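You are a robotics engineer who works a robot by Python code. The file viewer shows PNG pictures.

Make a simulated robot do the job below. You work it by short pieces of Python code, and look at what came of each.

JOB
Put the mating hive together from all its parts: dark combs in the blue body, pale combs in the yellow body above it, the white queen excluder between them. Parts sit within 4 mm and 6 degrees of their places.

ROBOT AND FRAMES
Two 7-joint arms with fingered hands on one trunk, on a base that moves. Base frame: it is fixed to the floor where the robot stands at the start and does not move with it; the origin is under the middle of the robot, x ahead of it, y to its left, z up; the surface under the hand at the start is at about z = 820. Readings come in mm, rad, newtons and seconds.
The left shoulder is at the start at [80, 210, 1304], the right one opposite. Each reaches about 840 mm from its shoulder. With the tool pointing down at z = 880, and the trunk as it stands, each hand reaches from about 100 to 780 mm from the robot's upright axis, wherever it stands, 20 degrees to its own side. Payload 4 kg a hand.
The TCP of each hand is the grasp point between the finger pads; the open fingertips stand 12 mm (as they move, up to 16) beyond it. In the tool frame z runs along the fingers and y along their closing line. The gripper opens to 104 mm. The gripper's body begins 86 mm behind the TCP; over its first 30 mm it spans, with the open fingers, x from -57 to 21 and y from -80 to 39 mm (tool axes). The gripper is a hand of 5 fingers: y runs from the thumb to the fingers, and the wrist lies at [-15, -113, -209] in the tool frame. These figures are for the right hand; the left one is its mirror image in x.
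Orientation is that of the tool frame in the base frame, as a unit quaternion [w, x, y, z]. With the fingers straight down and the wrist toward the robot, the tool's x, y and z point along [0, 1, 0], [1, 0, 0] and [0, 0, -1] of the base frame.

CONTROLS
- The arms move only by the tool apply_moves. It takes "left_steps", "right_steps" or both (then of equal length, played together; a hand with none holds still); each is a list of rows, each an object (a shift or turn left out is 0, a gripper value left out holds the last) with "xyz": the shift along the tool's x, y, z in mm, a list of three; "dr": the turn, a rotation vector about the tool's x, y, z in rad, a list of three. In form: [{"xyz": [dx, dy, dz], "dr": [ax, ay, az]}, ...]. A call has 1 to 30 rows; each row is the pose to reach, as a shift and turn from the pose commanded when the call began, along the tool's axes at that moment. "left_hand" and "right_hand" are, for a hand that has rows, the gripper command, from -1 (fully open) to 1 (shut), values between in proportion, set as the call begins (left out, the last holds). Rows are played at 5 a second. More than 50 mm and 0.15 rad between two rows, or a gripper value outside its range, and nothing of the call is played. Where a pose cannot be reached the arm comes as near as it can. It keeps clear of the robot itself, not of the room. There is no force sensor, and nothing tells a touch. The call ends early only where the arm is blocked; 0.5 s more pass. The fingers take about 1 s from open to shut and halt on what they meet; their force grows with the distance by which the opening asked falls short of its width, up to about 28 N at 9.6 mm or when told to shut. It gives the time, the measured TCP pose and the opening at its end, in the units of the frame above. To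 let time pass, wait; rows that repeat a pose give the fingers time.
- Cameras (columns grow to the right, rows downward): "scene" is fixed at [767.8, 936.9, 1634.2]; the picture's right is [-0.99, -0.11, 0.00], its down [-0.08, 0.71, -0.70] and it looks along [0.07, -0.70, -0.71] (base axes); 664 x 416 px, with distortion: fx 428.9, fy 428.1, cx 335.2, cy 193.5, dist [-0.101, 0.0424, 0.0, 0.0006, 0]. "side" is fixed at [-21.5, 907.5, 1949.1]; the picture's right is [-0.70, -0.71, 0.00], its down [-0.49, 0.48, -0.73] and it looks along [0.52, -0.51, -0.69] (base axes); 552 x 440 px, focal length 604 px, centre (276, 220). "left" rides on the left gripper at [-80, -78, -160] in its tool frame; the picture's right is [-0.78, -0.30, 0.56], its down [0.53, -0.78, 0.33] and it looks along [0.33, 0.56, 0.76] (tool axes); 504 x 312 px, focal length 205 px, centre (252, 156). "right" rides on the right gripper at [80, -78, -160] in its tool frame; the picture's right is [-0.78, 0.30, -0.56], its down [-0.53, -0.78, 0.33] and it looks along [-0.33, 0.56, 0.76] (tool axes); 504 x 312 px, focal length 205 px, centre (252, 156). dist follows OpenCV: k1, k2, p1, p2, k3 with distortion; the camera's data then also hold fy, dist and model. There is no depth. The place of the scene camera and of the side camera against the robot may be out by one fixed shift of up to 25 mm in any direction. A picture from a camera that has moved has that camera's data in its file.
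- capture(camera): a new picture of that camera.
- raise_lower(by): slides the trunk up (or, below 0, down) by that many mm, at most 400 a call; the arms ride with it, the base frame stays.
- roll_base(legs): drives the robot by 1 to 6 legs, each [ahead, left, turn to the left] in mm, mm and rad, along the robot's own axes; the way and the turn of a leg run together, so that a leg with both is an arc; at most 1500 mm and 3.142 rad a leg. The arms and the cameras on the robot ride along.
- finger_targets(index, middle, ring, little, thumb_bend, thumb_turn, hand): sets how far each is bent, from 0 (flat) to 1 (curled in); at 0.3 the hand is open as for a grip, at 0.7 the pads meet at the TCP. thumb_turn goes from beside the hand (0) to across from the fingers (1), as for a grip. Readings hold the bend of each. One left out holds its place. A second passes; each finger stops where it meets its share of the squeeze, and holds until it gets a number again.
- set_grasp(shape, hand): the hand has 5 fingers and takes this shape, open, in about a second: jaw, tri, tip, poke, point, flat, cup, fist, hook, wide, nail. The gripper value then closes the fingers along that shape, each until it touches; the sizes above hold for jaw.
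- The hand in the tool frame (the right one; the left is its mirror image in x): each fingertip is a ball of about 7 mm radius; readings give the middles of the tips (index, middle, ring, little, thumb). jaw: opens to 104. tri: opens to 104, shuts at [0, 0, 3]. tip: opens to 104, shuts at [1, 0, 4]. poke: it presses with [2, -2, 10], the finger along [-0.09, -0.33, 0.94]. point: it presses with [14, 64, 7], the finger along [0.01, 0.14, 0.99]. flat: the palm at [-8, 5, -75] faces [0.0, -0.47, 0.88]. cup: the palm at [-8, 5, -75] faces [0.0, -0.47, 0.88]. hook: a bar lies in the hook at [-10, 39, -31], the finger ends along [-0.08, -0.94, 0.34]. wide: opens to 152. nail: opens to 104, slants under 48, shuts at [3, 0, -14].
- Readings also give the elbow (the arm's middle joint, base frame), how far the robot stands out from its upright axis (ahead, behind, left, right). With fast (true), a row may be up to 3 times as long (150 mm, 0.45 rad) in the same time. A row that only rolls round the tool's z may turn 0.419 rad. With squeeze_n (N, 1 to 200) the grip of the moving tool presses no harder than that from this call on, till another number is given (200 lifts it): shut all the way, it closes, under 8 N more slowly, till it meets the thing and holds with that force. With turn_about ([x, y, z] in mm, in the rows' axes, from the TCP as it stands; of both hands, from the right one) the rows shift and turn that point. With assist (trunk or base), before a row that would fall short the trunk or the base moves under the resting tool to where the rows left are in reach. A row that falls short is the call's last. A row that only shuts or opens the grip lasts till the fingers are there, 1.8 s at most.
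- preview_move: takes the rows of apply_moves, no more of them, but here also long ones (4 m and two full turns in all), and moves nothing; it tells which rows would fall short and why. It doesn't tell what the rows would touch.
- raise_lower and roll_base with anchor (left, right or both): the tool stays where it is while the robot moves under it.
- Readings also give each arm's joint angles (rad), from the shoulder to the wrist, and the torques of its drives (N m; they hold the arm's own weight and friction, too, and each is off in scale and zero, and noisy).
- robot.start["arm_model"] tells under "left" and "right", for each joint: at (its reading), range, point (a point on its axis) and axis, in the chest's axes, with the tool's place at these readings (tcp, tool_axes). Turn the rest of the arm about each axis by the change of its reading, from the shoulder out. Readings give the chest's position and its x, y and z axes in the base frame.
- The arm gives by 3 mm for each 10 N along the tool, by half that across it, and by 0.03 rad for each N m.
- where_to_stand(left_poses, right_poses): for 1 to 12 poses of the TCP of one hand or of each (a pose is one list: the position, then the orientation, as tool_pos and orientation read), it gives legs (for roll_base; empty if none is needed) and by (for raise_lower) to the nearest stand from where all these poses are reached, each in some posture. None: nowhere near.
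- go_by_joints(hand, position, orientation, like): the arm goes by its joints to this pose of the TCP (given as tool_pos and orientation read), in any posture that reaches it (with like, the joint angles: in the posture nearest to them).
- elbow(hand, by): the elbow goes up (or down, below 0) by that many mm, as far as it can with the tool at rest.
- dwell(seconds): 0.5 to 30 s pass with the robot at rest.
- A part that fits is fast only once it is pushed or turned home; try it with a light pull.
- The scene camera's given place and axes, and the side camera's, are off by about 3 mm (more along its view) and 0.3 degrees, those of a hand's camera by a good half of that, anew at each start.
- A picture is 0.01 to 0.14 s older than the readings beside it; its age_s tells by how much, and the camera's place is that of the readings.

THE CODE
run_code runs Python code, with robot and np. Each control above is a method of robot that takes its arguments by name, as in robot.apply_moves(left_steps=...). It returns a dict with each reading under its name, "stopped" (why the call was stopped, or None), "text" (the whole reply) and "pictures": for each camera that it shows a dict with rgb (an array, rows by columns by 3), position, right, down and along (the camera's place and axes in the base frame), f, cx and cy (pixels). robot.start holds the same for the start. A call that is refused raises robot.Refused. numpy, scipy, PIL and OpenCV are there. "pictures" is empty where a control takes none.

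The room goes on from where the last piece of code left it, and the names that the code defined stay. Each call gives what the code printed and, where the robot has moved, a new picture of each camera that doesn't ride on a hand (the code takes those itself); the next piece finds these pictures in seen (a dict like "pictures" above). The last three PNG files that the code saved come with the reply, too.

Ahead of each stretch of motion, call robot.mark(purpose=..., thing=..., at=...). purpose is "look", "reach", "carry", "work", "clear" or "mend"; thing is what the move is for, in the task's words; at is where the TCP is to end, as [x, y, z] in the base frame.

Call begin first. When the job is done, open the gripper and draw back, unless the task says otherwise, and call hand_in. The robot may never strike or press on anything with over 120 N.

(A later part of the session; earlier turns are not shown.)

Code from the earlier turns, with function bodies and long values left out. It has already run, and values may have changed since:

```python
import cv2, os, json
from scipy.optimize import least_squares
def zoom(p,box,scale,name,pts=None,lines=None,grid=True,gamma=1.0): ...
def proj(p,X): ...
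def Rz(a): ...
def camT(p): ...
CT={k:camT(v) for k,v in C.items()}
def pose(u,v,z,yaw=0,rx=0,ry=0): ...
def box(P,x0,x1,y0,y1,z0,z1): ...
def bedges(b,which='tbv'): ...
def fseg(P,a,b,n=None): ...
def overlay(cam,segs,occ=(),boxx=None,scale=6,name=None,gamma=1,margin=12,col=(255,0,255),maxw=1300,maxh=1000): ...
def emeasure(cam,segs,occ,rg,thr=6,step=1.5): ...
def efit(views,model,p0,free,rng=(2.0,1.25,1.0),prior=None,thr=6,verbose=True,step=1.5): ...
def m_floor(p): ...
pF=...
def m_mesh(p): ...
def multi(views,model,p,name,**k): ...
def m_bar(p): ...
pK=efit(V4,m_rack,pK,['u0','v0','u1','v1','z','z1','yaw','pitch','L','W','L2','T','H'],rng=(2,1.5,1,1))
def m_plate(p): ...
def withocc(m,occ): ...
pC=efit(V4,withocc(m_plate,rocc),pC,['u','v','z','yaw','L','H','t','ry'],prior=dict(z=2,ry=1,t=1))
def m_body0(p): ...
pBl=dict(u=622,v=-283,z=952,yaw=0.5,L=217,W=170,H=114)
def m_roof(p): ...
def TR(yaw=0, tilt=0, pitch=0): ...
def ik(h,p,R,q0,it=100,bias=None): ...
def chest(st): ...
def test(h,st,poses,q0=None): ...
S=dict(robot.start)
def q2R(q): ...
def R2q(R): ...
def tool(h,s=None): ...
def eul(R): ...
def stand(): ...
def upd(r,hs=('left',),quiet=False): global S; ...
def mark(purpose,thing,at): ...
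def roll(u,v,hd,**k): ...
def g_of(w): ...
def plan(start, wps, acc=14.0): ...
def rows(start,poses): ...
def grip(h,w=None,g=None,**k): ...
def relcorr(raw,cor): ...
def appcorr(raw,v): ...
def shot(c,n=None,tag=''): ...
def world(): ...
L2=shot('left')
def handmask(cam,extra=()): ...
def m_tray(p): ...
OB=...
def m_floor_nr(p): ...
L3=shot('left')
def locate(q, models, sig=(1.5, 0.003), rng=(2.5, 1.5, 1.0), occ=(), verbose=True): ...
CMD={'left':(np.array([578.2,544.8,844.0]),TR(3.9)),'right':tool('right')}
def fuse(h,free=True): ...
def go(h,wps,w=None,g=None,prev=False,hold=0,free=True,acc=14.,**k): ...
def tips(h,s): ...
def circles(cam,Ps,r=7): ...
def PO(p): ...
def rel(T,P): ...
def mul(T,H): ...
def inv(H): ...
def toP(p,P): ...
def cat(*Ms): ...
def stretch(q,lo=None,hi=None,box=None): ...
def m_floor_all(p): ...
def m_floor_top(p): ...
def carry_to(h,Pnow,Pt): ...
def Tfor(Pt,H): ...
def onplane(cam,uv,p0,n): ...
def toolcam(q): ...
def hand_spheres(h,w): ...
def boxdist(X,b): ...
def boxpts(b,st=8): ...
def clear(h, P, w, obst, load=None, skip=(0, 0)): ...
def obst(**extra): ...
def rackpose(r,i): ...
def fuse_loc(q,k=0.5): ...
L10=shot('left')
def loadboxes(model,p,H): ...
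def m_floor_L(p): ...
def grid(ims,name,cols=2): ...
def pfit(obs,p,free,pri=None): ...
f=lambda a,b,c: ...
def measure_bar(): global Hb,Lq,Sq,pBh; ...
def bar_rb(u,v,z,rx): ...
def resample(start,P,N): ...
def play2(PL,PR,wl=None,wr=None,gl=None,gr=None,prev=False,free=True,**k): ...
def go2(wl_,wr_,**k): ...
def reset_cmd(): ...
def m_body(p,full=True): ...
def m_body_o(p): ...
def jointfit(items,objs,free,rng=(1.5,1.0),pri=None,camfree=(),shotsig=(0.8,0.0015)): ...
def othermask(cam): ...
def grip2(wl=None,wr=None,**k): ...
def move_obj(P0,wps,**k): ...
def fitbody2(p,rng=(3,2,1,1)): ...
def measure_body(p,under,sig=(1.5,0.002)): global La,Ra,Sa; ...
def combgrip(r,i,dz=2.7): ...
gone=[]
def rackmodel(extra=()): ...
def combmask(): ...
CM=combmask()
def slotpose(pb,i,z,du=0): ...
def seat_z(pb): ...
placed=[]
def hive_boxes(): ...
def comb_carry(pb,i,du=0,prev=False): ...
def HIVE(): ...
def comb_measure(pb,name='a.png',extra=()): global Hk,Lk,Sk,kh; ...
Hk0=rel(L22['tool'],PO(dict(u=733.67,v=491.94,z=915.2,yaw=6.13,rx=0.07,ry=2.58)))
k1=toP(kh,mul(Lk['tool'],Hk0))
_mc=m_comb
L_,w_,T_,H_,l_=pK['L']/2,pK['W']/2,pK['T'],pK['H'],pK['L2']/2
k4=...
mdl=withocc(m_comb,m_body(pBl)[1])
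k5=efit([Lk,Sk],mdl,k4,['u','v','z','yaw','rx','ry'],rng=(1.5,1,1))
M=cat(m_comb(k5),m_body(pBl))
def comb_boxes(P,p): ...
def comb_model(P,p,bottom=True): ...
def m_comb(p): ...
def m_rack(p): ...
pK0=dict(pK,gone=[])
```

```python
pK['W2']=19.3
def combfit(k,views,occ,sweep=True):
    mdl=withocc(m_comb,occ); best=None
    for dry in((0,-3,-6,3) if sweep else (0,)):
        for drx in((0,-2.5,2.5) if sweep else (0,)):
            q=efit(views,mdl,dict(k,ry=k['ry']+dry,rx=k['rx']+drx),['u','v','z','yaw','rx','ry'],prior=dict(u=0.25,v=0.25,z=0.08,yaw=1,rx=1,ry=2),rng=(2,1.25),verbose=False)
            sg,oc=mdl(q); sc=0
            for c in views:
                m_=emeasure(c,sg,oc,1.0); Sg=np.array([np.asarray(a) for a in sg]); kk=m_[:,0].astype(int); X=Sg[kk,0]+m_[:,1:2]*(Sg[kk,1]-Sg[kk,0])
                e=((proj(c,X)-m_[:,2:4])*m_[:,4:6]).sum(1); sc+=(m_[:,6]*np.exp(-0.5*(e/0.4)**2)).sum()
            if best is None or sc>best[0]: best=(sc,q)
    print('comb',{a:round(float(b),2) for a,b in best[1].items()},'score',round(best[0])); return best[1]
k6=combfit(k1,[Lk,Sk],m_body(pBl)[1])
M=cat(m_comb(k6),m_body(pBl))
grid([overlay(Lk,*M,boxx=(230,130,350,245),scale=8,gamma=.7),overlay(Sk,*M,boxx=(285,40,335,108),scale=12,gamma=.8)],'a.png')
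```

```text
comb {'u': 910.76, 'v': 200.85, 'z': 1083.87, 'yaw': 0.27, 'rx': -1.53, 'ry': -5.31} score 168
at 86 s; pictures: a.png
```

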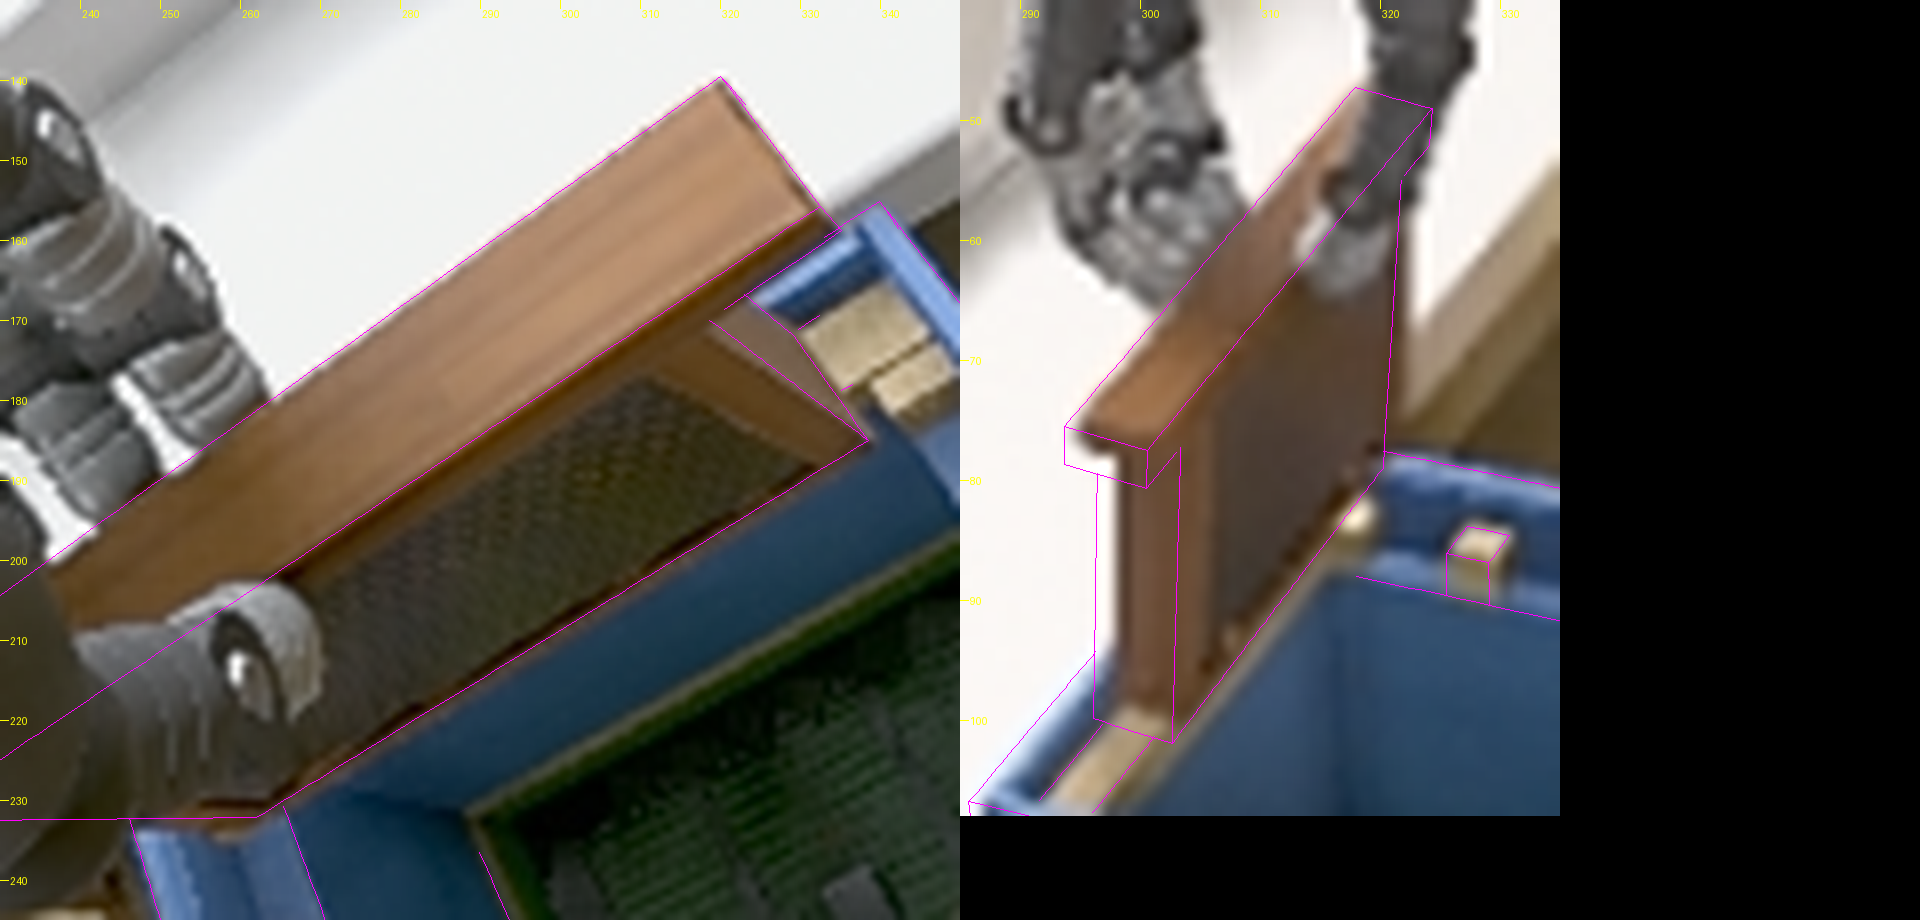

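```python
def efit(views,model,p0,free,rng=(2.0,1.25,1.0),prior=None,thr=6,verbose=True,step=1.5):
    p=dict(p0); prior=prior or {}
    for rg in rng:
        segs,occ=model(p); M=[emeasure(cam,segs,occ,rg,thr,step) for cam in views]
        def rs(x,sep=False):
            q=dict(p); q.update(zip(free,x)); Sg=np.array([np.asarray(a) for a in model(q)[0]]); out=[]
            for cam,m in zip(views,M):
                if len(m)==0: out.append(np.zeros(0)); continue
                k=m[:,0].astype(int); X=Sg[k,0]+m[:,1:2]*(Sg[k,1]-Sg[k,0])
                e=((proj(cam,X)-m[:,2:4])*m[:,4:6]).sum(1)*m[:,6]/0.3
                out.append(e if sep else np.sign(e)*np.sqrt(np.log1p(e*e))*0.5*cam.get('w',1))
            if sep: return out
            return np.concatenate(out+[np.array([(q[k]-p0[k])/prior.get(k,10) for k in free])])
        s_=least_squares(rs,[p[k] for k in free],max_nfev=25); p.update(zip(free,[float(x) for x in s_.x]))
    if verbose:
        print({k:round(float(p[k]),2) for k in free},[(len(o),round(float(np.median(np.abs(o)))*0.3,2) if len(o) else None) for o in rs(s_.x,True)])
    return p
Sk['w']=1
def combfit(k,views,occ,sweep=True):
    mdl=withocc(m_comb,occ); best=None
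    for dry in((0,-3,-6,3) if sweep else (0,)):
        for drx in((0,-2.5,2.5) if sweep else (0,)):
            q=efit(views,mdl,dict(k,ry=k['ry']+dry,rx=k['rx']+drx),['u','v','z','yaw','rx','ry'],prior=dict(u=1,v=0.7,z=0.4,yaw=1,rx=1,ry=2),rng=(2,1.25),verbose=False)
            sg,oc=mdl(q); sc=[]
            for c in views:
                m_=emeasure(c,sg,oc,1.0); Sg=np.array([np.asarray(a) for a in sg]); kk=m_[:,0].astype(int); X=Sg[kk,0]+m_[:,1:2]*(Sg[kk,1]-Sg[kk,0])
                e=((proj(c,X)-m_[:,2:4])*m_[:,4:6]).sum(1); sc.append((m_[:,6]*np.exp(-0.5*(e/0.4)**2)).sum())
            if best is None or sum(sc)>sum(best[0]): best=(sc,q)
    print('comb',{a:round(float(b),2) for a,b in best[1].items()},'score',np.round(best[0])); return best[1]
k6=combfit(k1,[Lk,Sk],m_body(pBl)[1])
M=cat(m_comb(k6),m_body(pBl))
grid([overlay(Lk,*M,boxx=(230,130,350,245),scale=8,gamma=.7),overlay(Sk,*M,boxx=(285,40,335,108),scale=12,gamma=.8)],'a.png')
```

```text
comb {'u': 907.32, 'v': 200.88, 'z': 1090.8, 'yaw': 0.04, 'rx': -2.36, 'ry': -5.86} score [117.  27.]
at 86 s; pictures: a.png
```

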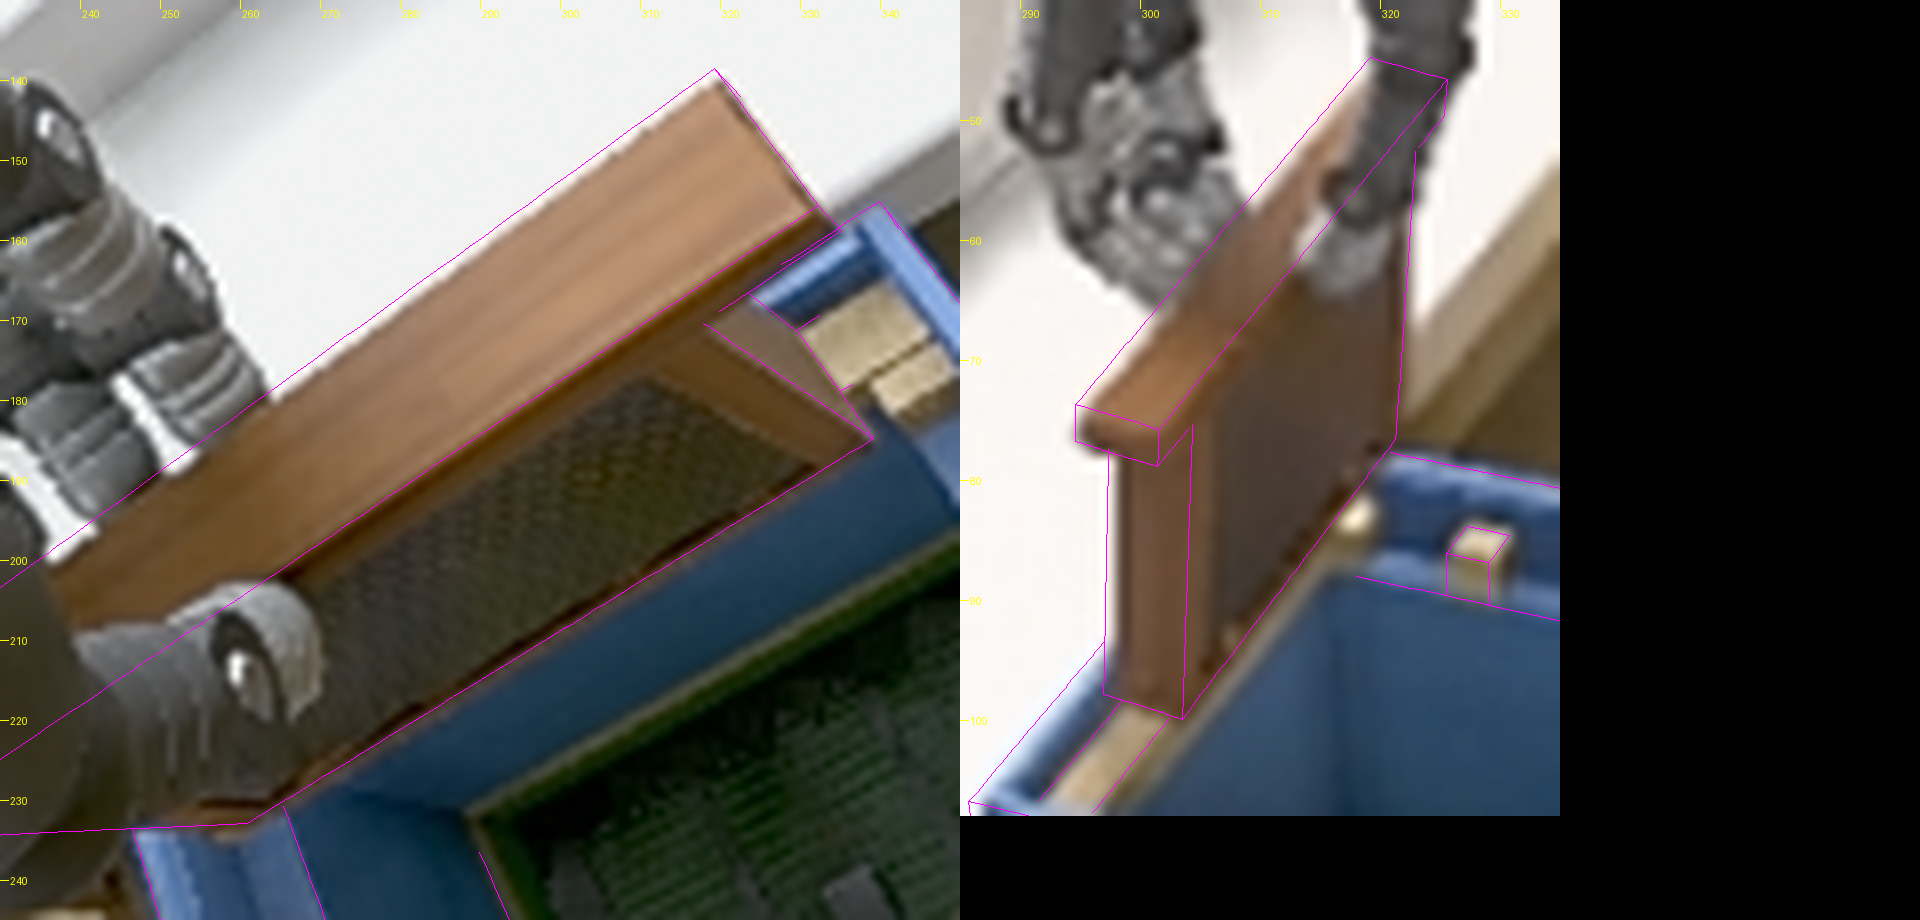

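```python
kh=dict(k6,u=907.1,ry=-5.5,rx=-2.3,yaw=0.3,z=1090.6); Hk=rel(Lk['tool'],PO(kh))
def comb_move(wps,**k):
    H=rel(CMD['left'],PO(kh)); return go('left',[(*Tfor(w[0],H),*w[1:]) for w in wps],free=False,**k)
def comb_measure(pb,name='a.png',extra=(),sweep=True):
    global kh,Hk,Lk,Sk
    Lk=shot('left'); Lk['mask']=CM; Sk=shot('scene'); Sk['w']=0.8
    kh=toP(kh,mul(tool('left'),Hk)); U=[m_body(pb)]+[m_comb(k) for k in placed if abs(k['z']-pb['z'])<50]+list(extra)
    locate(Lk,[m_body(pb)]+list(extra),occ=m_comb(kh)[1]+hive_boxes(),sig=(1.5,0.002),rng=(3,2,1,1))
    kh=toP(kh,mul(Lk['tool'],Hk))
    mk=np.zeros((416,664),np.uint8); Sp=hand_spheres('left',15); X=Sp[:,:3]@Lk['tool'][1].T+Lk['tool'][0]
    for x,r_ in zip(X,Sp[:,3]):
        uv=proj(Sk,x)[0]; cv2.circle(mk,(int(uv[0]),int(uv[1])),int(r_*429/np.linalg.norm(x-Sk['position'])+2),1,-1)
    Sk['mask']=mk>0
    kh=combfit(kh,[Lk,Sk],cat(*U)[1],sweep); Hk=rel(Lk['tool'],PO(kh))
    M=cat(m_comb(kh),*U)
    grid([overlay(Lk,*M,boxx=(190,100,400,290),scale=4.6,gamma=.75),overlay(Sk,*M,gamma=.8,maxw=900,maxh=870)],name)
    print('cmd',CMD['left'][0],'tq',S['left_joint torques'],'w',S['left_width'],'in hand',Hk[0])
r=comb_move([(slotpose(pBl,4,1082,-1),14,6),(slotpose(pBl,4,1000,-1),22)])
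comb_measure(pBl)
```

```text
t=87.5 left [ 903.9  200.2 1000.2] ypr [-3.63, 2.87, 1.89] w 15.0 elbow [ 597.   421.6 1136.7] chest z 1304.0
located tool [ 905.3  199.9 1002.3] [-3.76, 2.73, 1.71] read [ 903.9  200.2 1000.2] [-3.63, 2.87, 1.89] n 617 med 0.08
comb {'u': 904.48, 'v': 201.53, 'z': 999.91, 'yaw': -0.76, 'rx': 1.88, 'ry': 0.21} score [127.  10.]
cmd [905.6 201.  999.9] tq [0.15, 15.15, 3.0, 6.72, -0.49, 0.65, 0.07] w 15.0 in hand [ 1.5 -0.8  2.4]
at 87 s; pictures: scene, side, a.png
```

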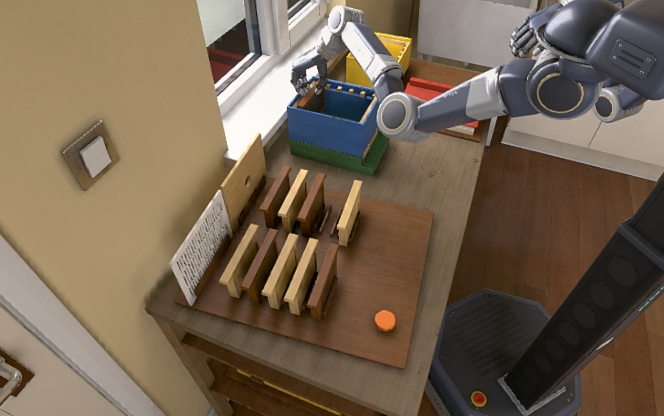

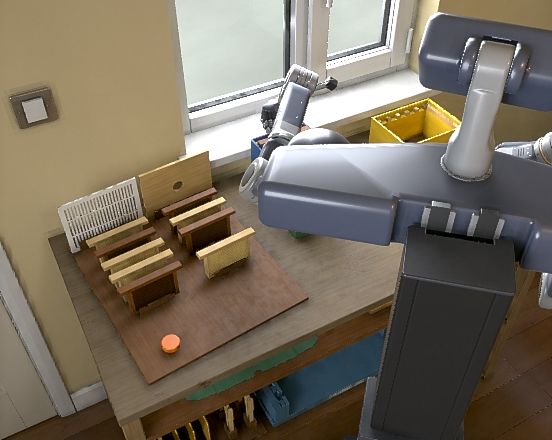

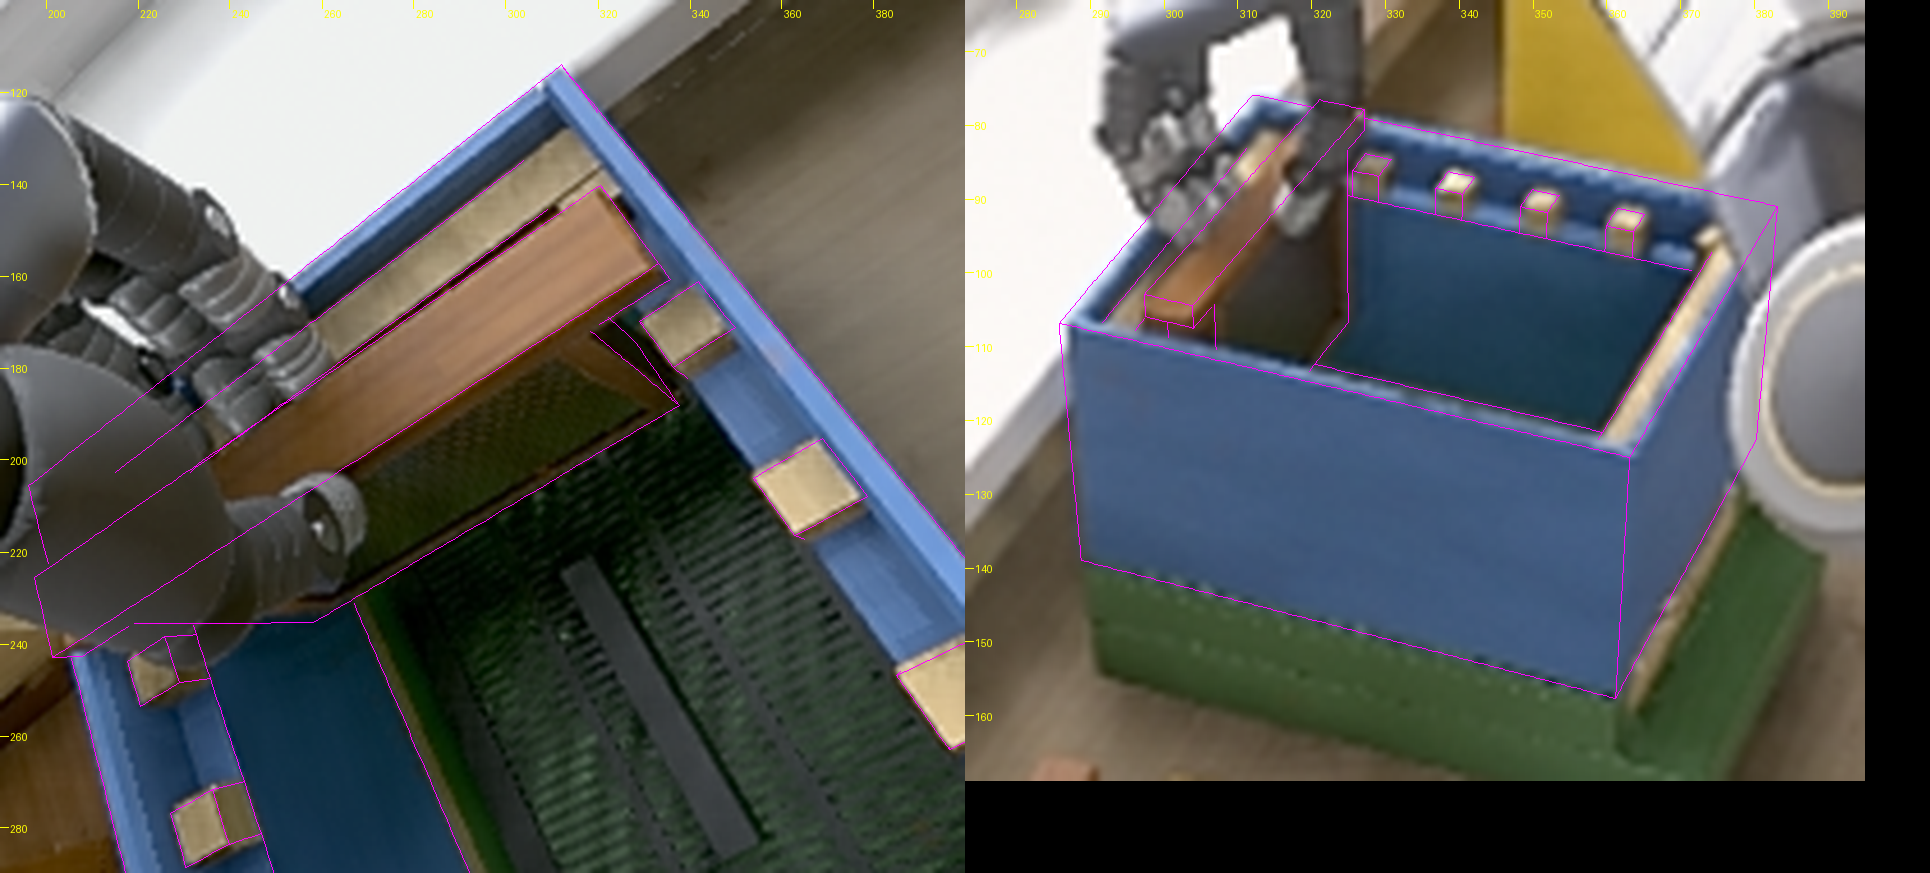

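```python
print(seat_z(pBl))
r=comb_move([(slotpose(pBl,4,993,-0.7),7,2),(slotpose(pBl,4,seat_z(pBl)+8.5,-0.7),6)])
comb_measure(pBl,sweep=False)
```

```text
973.0567746878189
t=88.8 left [906.2 200.5 986.1] ypr [-2.69, 2.32, 0.12] w 13.2 elbow [ 588.3  424.2 1126.5] chest z 1302.0
located tool [908.  200.1 987.4] [-2.77, 2.16, -0.02] read [906.2 200.5 986.1] [-2.69, 2.32, 0.12] n 648 med 0.1
comb {'u': 906.69, 'v': 200.81, 'z': 984.88, 'yaw': -0.13, 'rx': -0.85, 'ry': 0.37} score [96.  6.]
cmd [907.5 201.2 981.6] tq [0.58, 12.61, 2.27, 4.83, -0.48, 0.78, 0.14] w 13.2 in hand [ 0.6 -1.2  2.6]
at 89 s; pictures: scene, side, a.png
```

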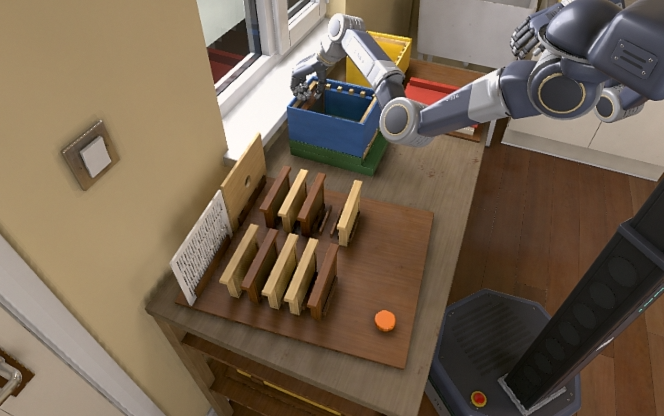

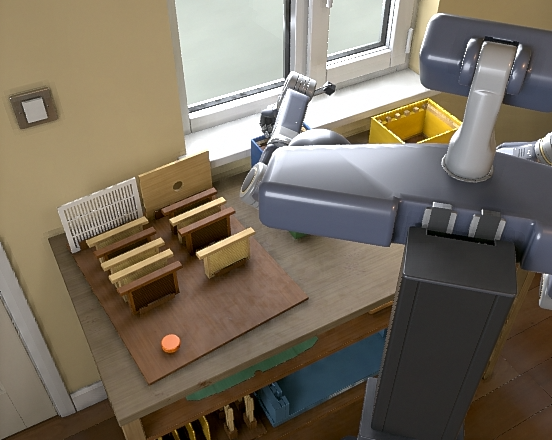

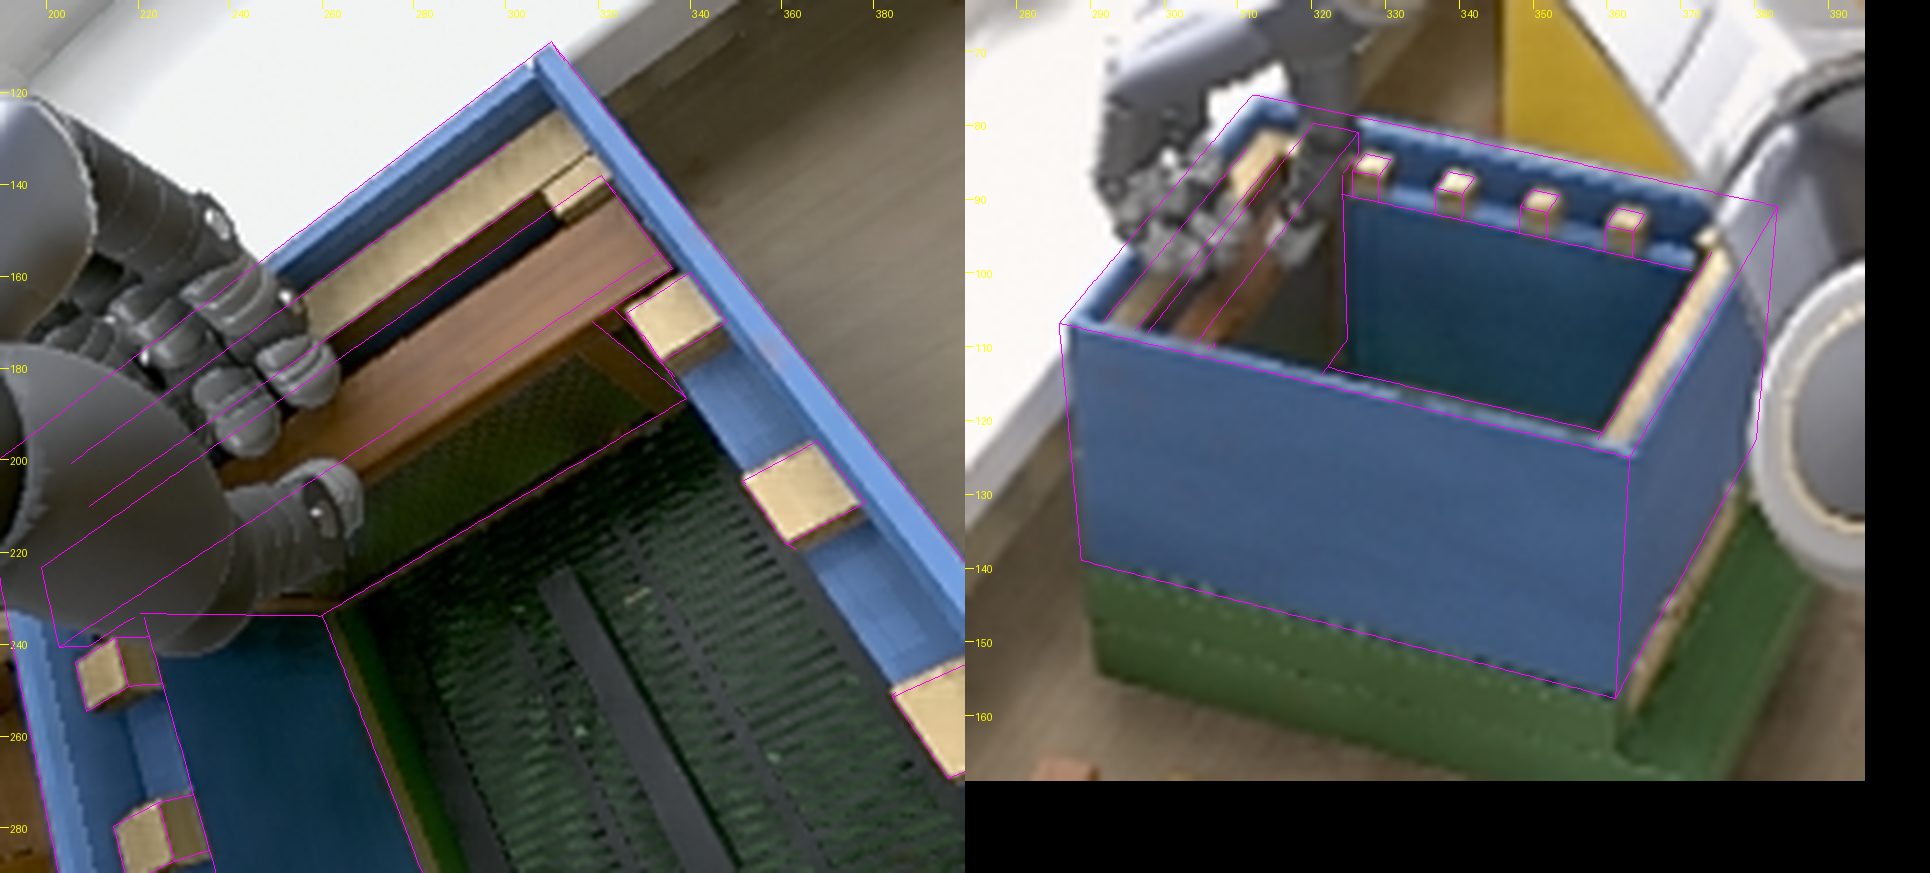

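```python
k=toP(kh,slotpose(pBl,4,seat_z(pBl)))
Lk['mask']=handmask('left')
k=efit([Lk,Sk],withocc(m_comb,m_body(pBl)[1]),k,['u','v','z','yaw','rx','ry'],prior=dict(u=2,v=2,z=1.5,yaw=1,rx=1,ry=2),rng=(3,2,1,1))
M=cat(m_comb(k),m_body(pBl))
grid([overlay(Lk,*M,boxx=(230,110,370,240),scale=7,gamma=.75),overlay(Sk,*M,boxx=(285,70,345,120),scale=14,gamma=.8)],'a.png')
print(S['left_fingertips'])
```

```text
{'u': 908.15, 'v': 200.82, 'z': 971.68, 'yaw': -0.28, 'rx': -1.05, 'ry': 0.47} [(158, 0.1), (25, 0.1)]
[[-5.9, 13.0, 3.9], [10.5, 9.5, 3.5], [26.8, 13.6, 0.5], [43.1, 16.5, -11.6], [-0.3, -13.8, 2.8]]
at 89 s; pictures: a.png
```

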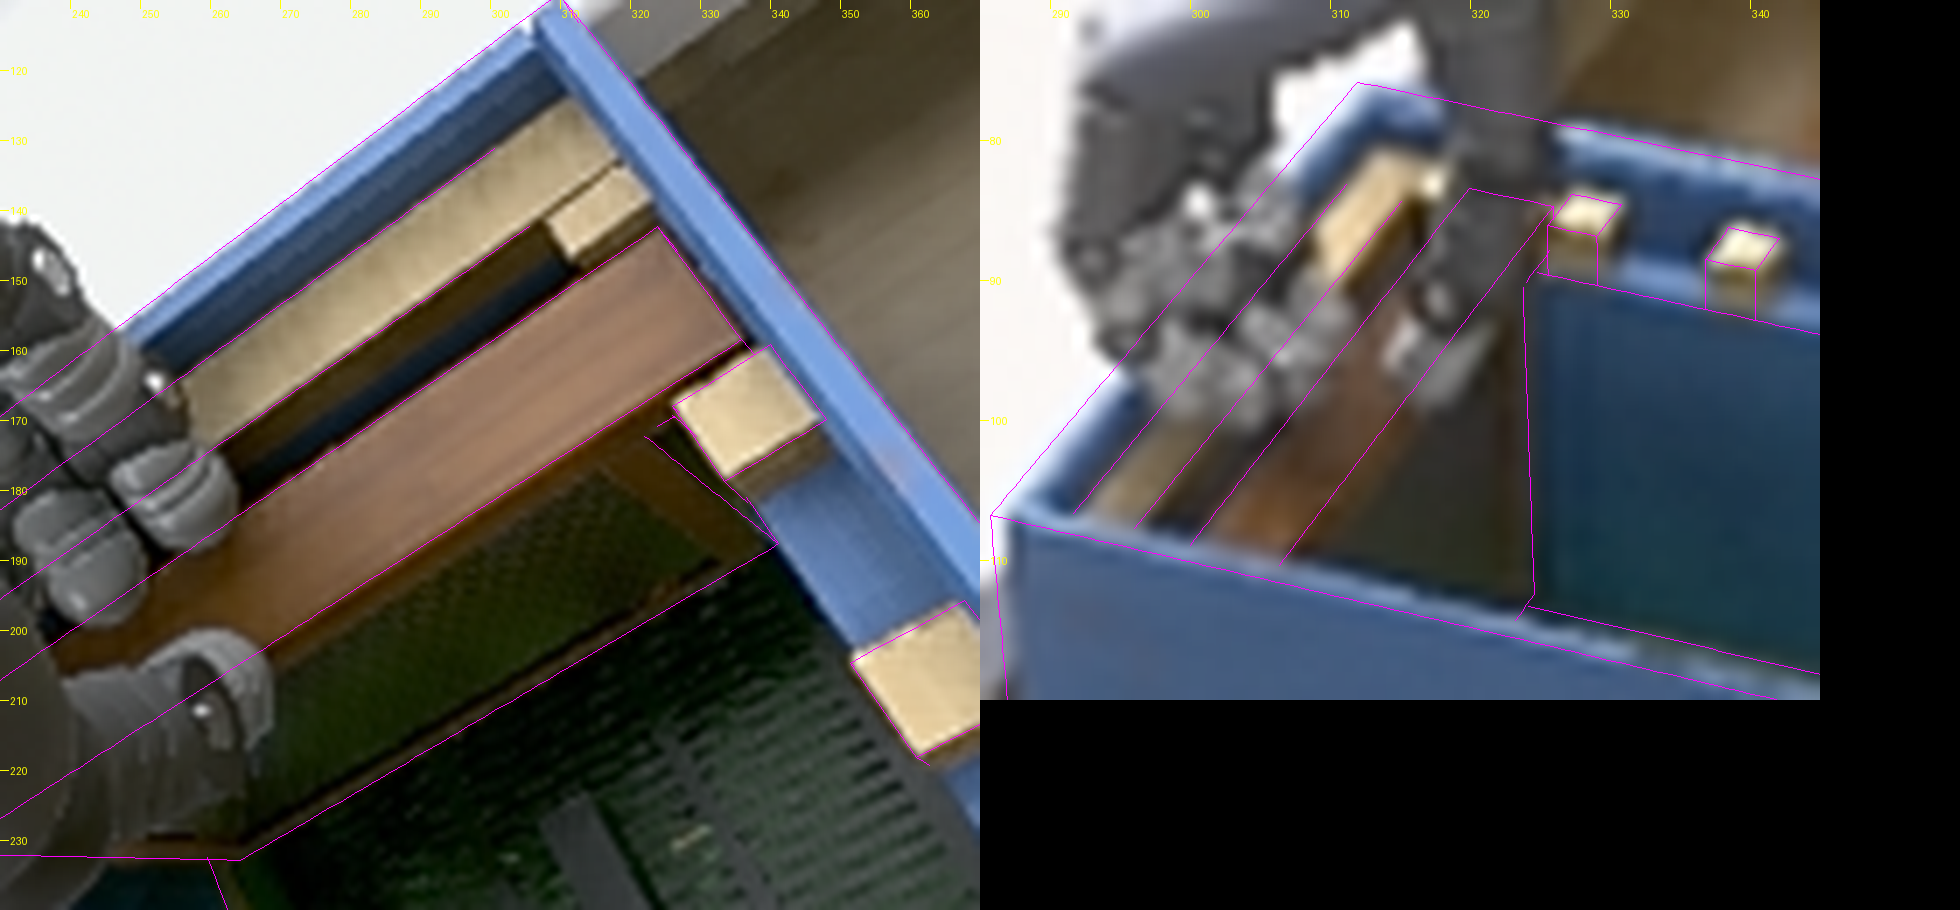

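```python
placed.append(dict(k,z=seat_z(pBl),rx=0,ry=0))
HK_FREE=rel((np.zeros(3),TR(-3.0,0,0)),pose(0,0,0,0,0,-2.5)); HK_FREE=(np.array([1.0,-0.8,2.4]),HK_FREE[1])
def comb_reach(r_,i,pb,label):
    global Lk,Sk,kh
    g=combgrip(r_,i); c,Rc=CMD['left']; top=pb['z']+62
    wp=[(np.array([c[0],c[1],top]),Rc,25,35)]
    if pb['z']>1050: wp+=[(np.array([(c[0]+g[0][0])/2,c[1]+175,top]),g[1],42,70)]
    wp+=[(np.array([g[0][0],g[0][1],min(top,1040)]),g[1],42,70),(g[0]+[0,0,32],g[1],28)]
    clear('left',plan(CMD['left'],wp),28,obst(**HIVE()),skip=(1.5,0))
    mark('reach',label,g[0]); r=go('left',wp,w=28)
    Lk=shot('left'); Lk['mask']=handmask('left'); Sk=shot('scene')
    locate(Lk,[m_rack(pK),m_floor_nr(pF),m_body(pBl),m_plate(pC)]); fuse_loc(Lk,0.4)
    others=m_rack(dict(pK,gone=gone+[(r_,i)]))[1]
    kh=efit([Lk,Sk],withocc(lambda p:comb_model(PO(p),pK,False),others),rackpose(r_,i),['u','v','yaw','ry'],prior=dict(u=3,v=3,yaw=1,ry=2)); print({a:round(float(b),1) for a,b in rackpose(r_,i).items()})
    grid([overlay(Lk,*m_rack(pK),boxx=(140,40,420,312),scale=3,gamma=.75),overlay(Sk,*cat(*[m_comb(k) for k in placed if abs(k['z']-pb['z'])<50],m_body(pb)),gamma=.8,maxw=840,maxh=816)],'a.png')
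CMD['left']=(CMD['left'][0],CMD['left'][1])
comb_reach(0,2,pBl,'dark comb')
```

```text
14 rows; clearance: {('rack', 'hand'): (22.9, 13), ('blue', 'hand'): (26.4, 1.5), ('combs', 'hand'): (39.5, 1.5)}
t=92.0 left [781.5 495.9 950. ] ypr [2.88, 0.14, -0.18] w 30.0 elbow [ 404.6  516.3 1014.1] chest z 1304.3
located tool [784.  497.1 951. ] [2.93, -0.12, 0.01] read [781.5 495.9 950. ] [2.88, 0.14, -0.18] n 1335 med 0.2
{'u': 779.73, 'v': 496.25, 'yaw': 5.08, 'ry': 0.14} [(131, 0.25), (91, 0.15)]
{'u': 779.7, 'v': 496.3, 'z': 915.4, 'yaw': 5.1, 'rx': 0.0, 'ry': 0.0}
at 92 s; pictures: scene, side, a.png
```

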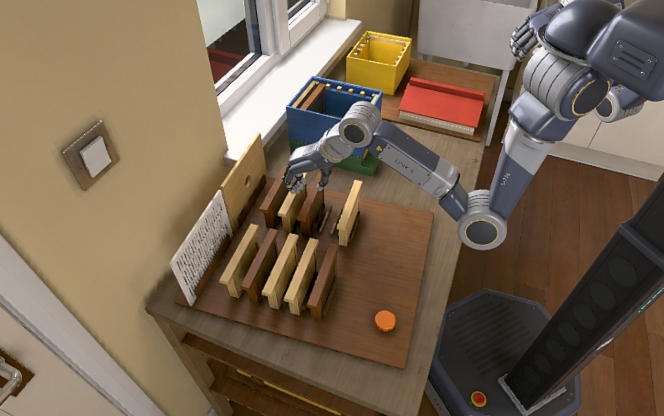

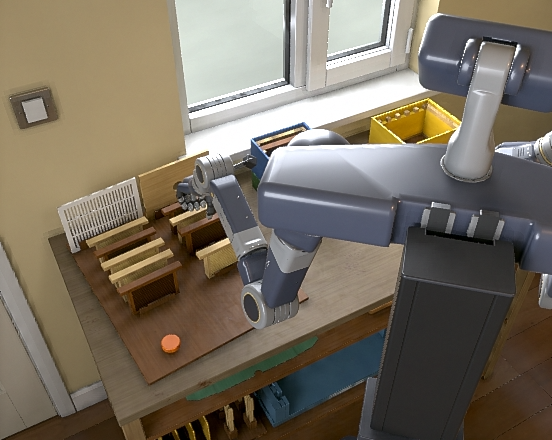

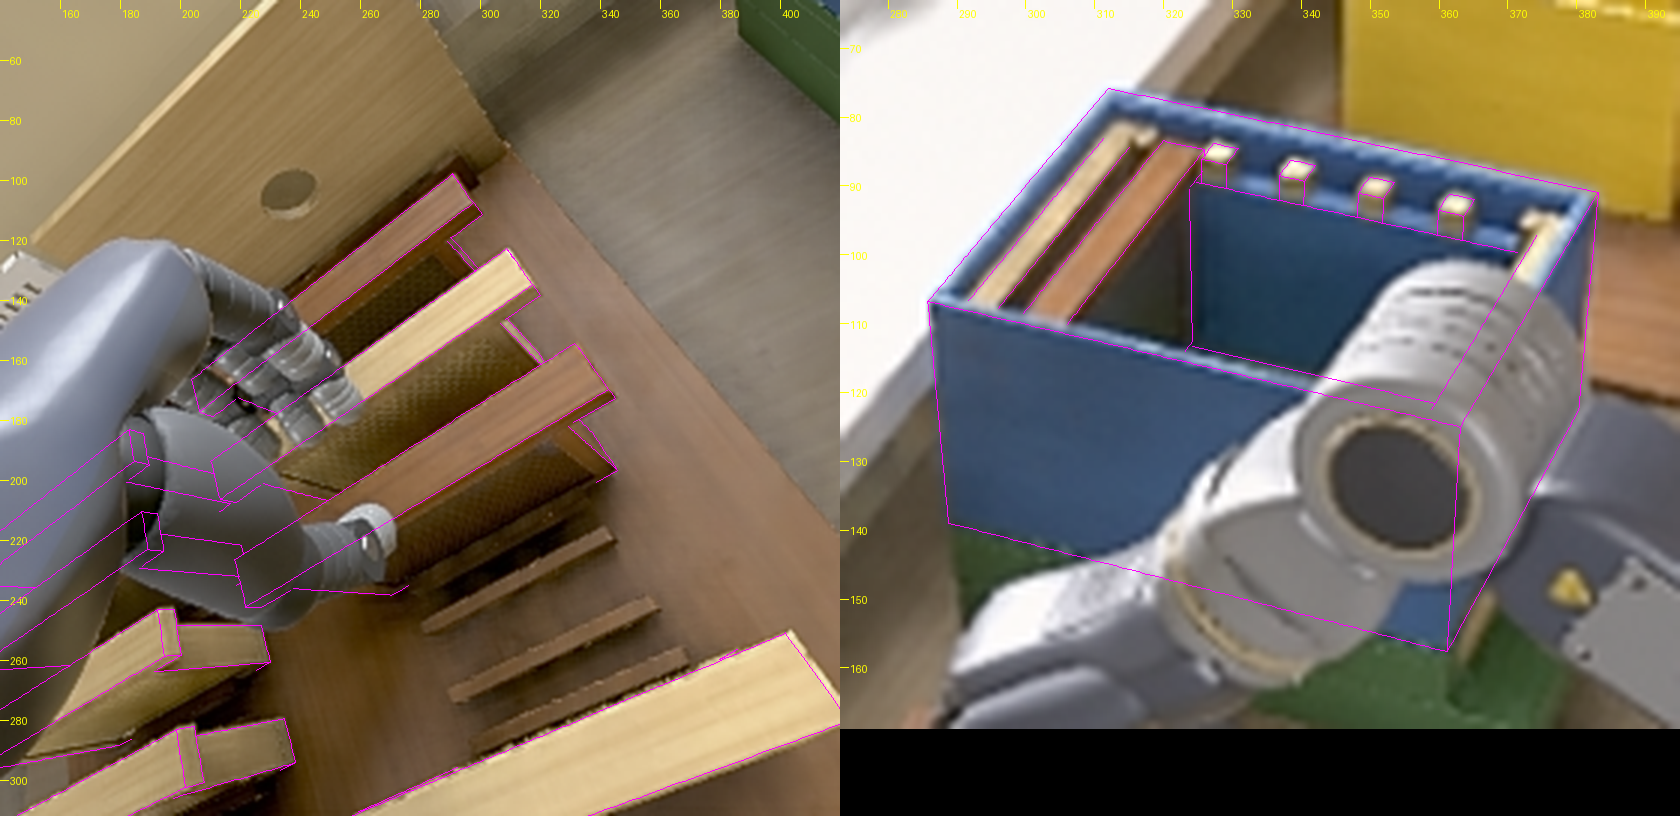

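```python
def comb_pick(r_,i):
    global kh,Hk,Lk
    k=dict(kh); d=Rz(np.radians(k['yaw']))@[1,0,0]; g=(np.array([k['u'],k['v'],pK['z']+2.7])+d*0.8,TR(k['yaw']-2.5))
    go('left',[(*g,13)]); grip('left',w=12.5); gone.append((r_,i))
    Lk=shot('left'); Lk['mask']=CM
    locate(Lk,[m_rack(pK),m_floor_nr(pF),m_body(pBl),m_plate(pC)],occ=m_comb(k)[1])
    kh=efit([Lk],withocc(lambda p:comb_model(PO(p),pK,False),m_rack(pK)[1]),k,['u','v','z','yaw','ry'],prior=dict(u=2,v=1.5,z=0.3,yaw=2,ry=3),rng=(3,2,1,1))
    H=rel(Lk['tool'],PO(kh)); print('in hand',H[0]); Hk=(H[0],HK_FREE[1]); fuse_loc(Lk,0.3)
    return 14<S['left_width']<19 and np.abs(H[0]-HK_FREE[0]).max()<4
def comb_carry(pb,i,du=0,prev=False,zt=14):
    c,Rc=CMD['left']; T0=Tfor(slotpose(pb,i,pb['z']+100,du),Hk); T1=Tfor(slotpose(pb,i,pb['z']+zt,du),Hk); top=T0[0][2]+30
    wp=[(c+[0,0,22],Rc,14,5),(np.array([c[0],c[1],top]),Rc,42,75 if top-c[2]<250 else 130),(np.array([T0[0][0],T0[0][1],top]),T0[1],42,28),(*T0,18,5),(*T1,22)]
    clear('left',plan(CMD['left'],wp),15,obst(**HIVE()),load=loadboxes(m_comb,kh,Hk),skip=(1,0))
    if prev: return go('left',wp,prev=True)
    mark('carry','dark comb' if pb is pBl else 'pale comb',Tfor(slotpose(pb,i,seat_z(pb)+6,du),Hk)[0])
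    return go('left',wp)
if comb_pick(0,2):
    r=comb_carry(pBl,3,-0.5); comb_measure(pBl)
```

```text
t=93.7 left [781.  496.8 918.8] ypr [2.95, -0.02, -0.16] w 30.0 elbow [ 386.8  506.6 1009.5] chest z 1304.3
t=95.0 left [779.1 494.6 918.5] ypr [2.79, -0.09, -0.07] w 15.3 elbow [ 386.8  506.6 1009.5] chest z 1304.3
[[-6.3, 14.5, 3.7], [11.4, 14.0, 3.1], [27.9, 12.0, 0.8], [43.0, 10.6, -12.3], [-0.4, -14.7, 2.0]]
located tool [780.  494.8 918.4] [2.89, -0.38, 0.06] read [779.1 494.6 918.5] [2.79, -0.09, -0.07] n 1168 med 0.24
{'u': 779.57, 'v': 495.53, 'z': 915.33, 'yaw': 6.09, 'ry': 3.01} [(149, 0.1)]
in hand [ 0.7 -0.4  3. ]
20 rows; clearance: {('table', 'load'): (32.0, 1), ('floor', 'load'): (42.3, 19), ('rack', 'hand'): (21.7, 1), ('rack', 'load'): (22.0, 1), ('blue', 'hand'): (38.5, 19), ('blue', 'load'): (5.5, 19), ('combs', 'hand'): (20.1, 19), ('combs', 'load'): (17.1, 16.5)}
t=99.5 left [ 870.5  200.1 1005.7] ypr [-3.11, 2.45, -0.08] w 11.2 elbow [ 578.   434.8 1110. ] chest z 1302.6
located tool [ 870.9  200.3 1006.5] [-2.98, 2.36, -0.16] read [ 870.5  200.1 1005.7] [-3.11, 2.45, -0.08] n 574 med 0.1
comb {'u': 872.72, 'v': 199.59, 'z': 1003.74, 'yaw': -0.64, 'rx': -0.99, 'ry': 1.75} score [76.  5.]
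cmd [ 871.6  200.8 1005.2] tq [0.11, 13.45, 3.11, 5.98, -0.5, 0.69, 0.0] w 11.2 in hand [-0.6  1.9  2.7]
at 99 s; pictures: scene, side, a.png
```

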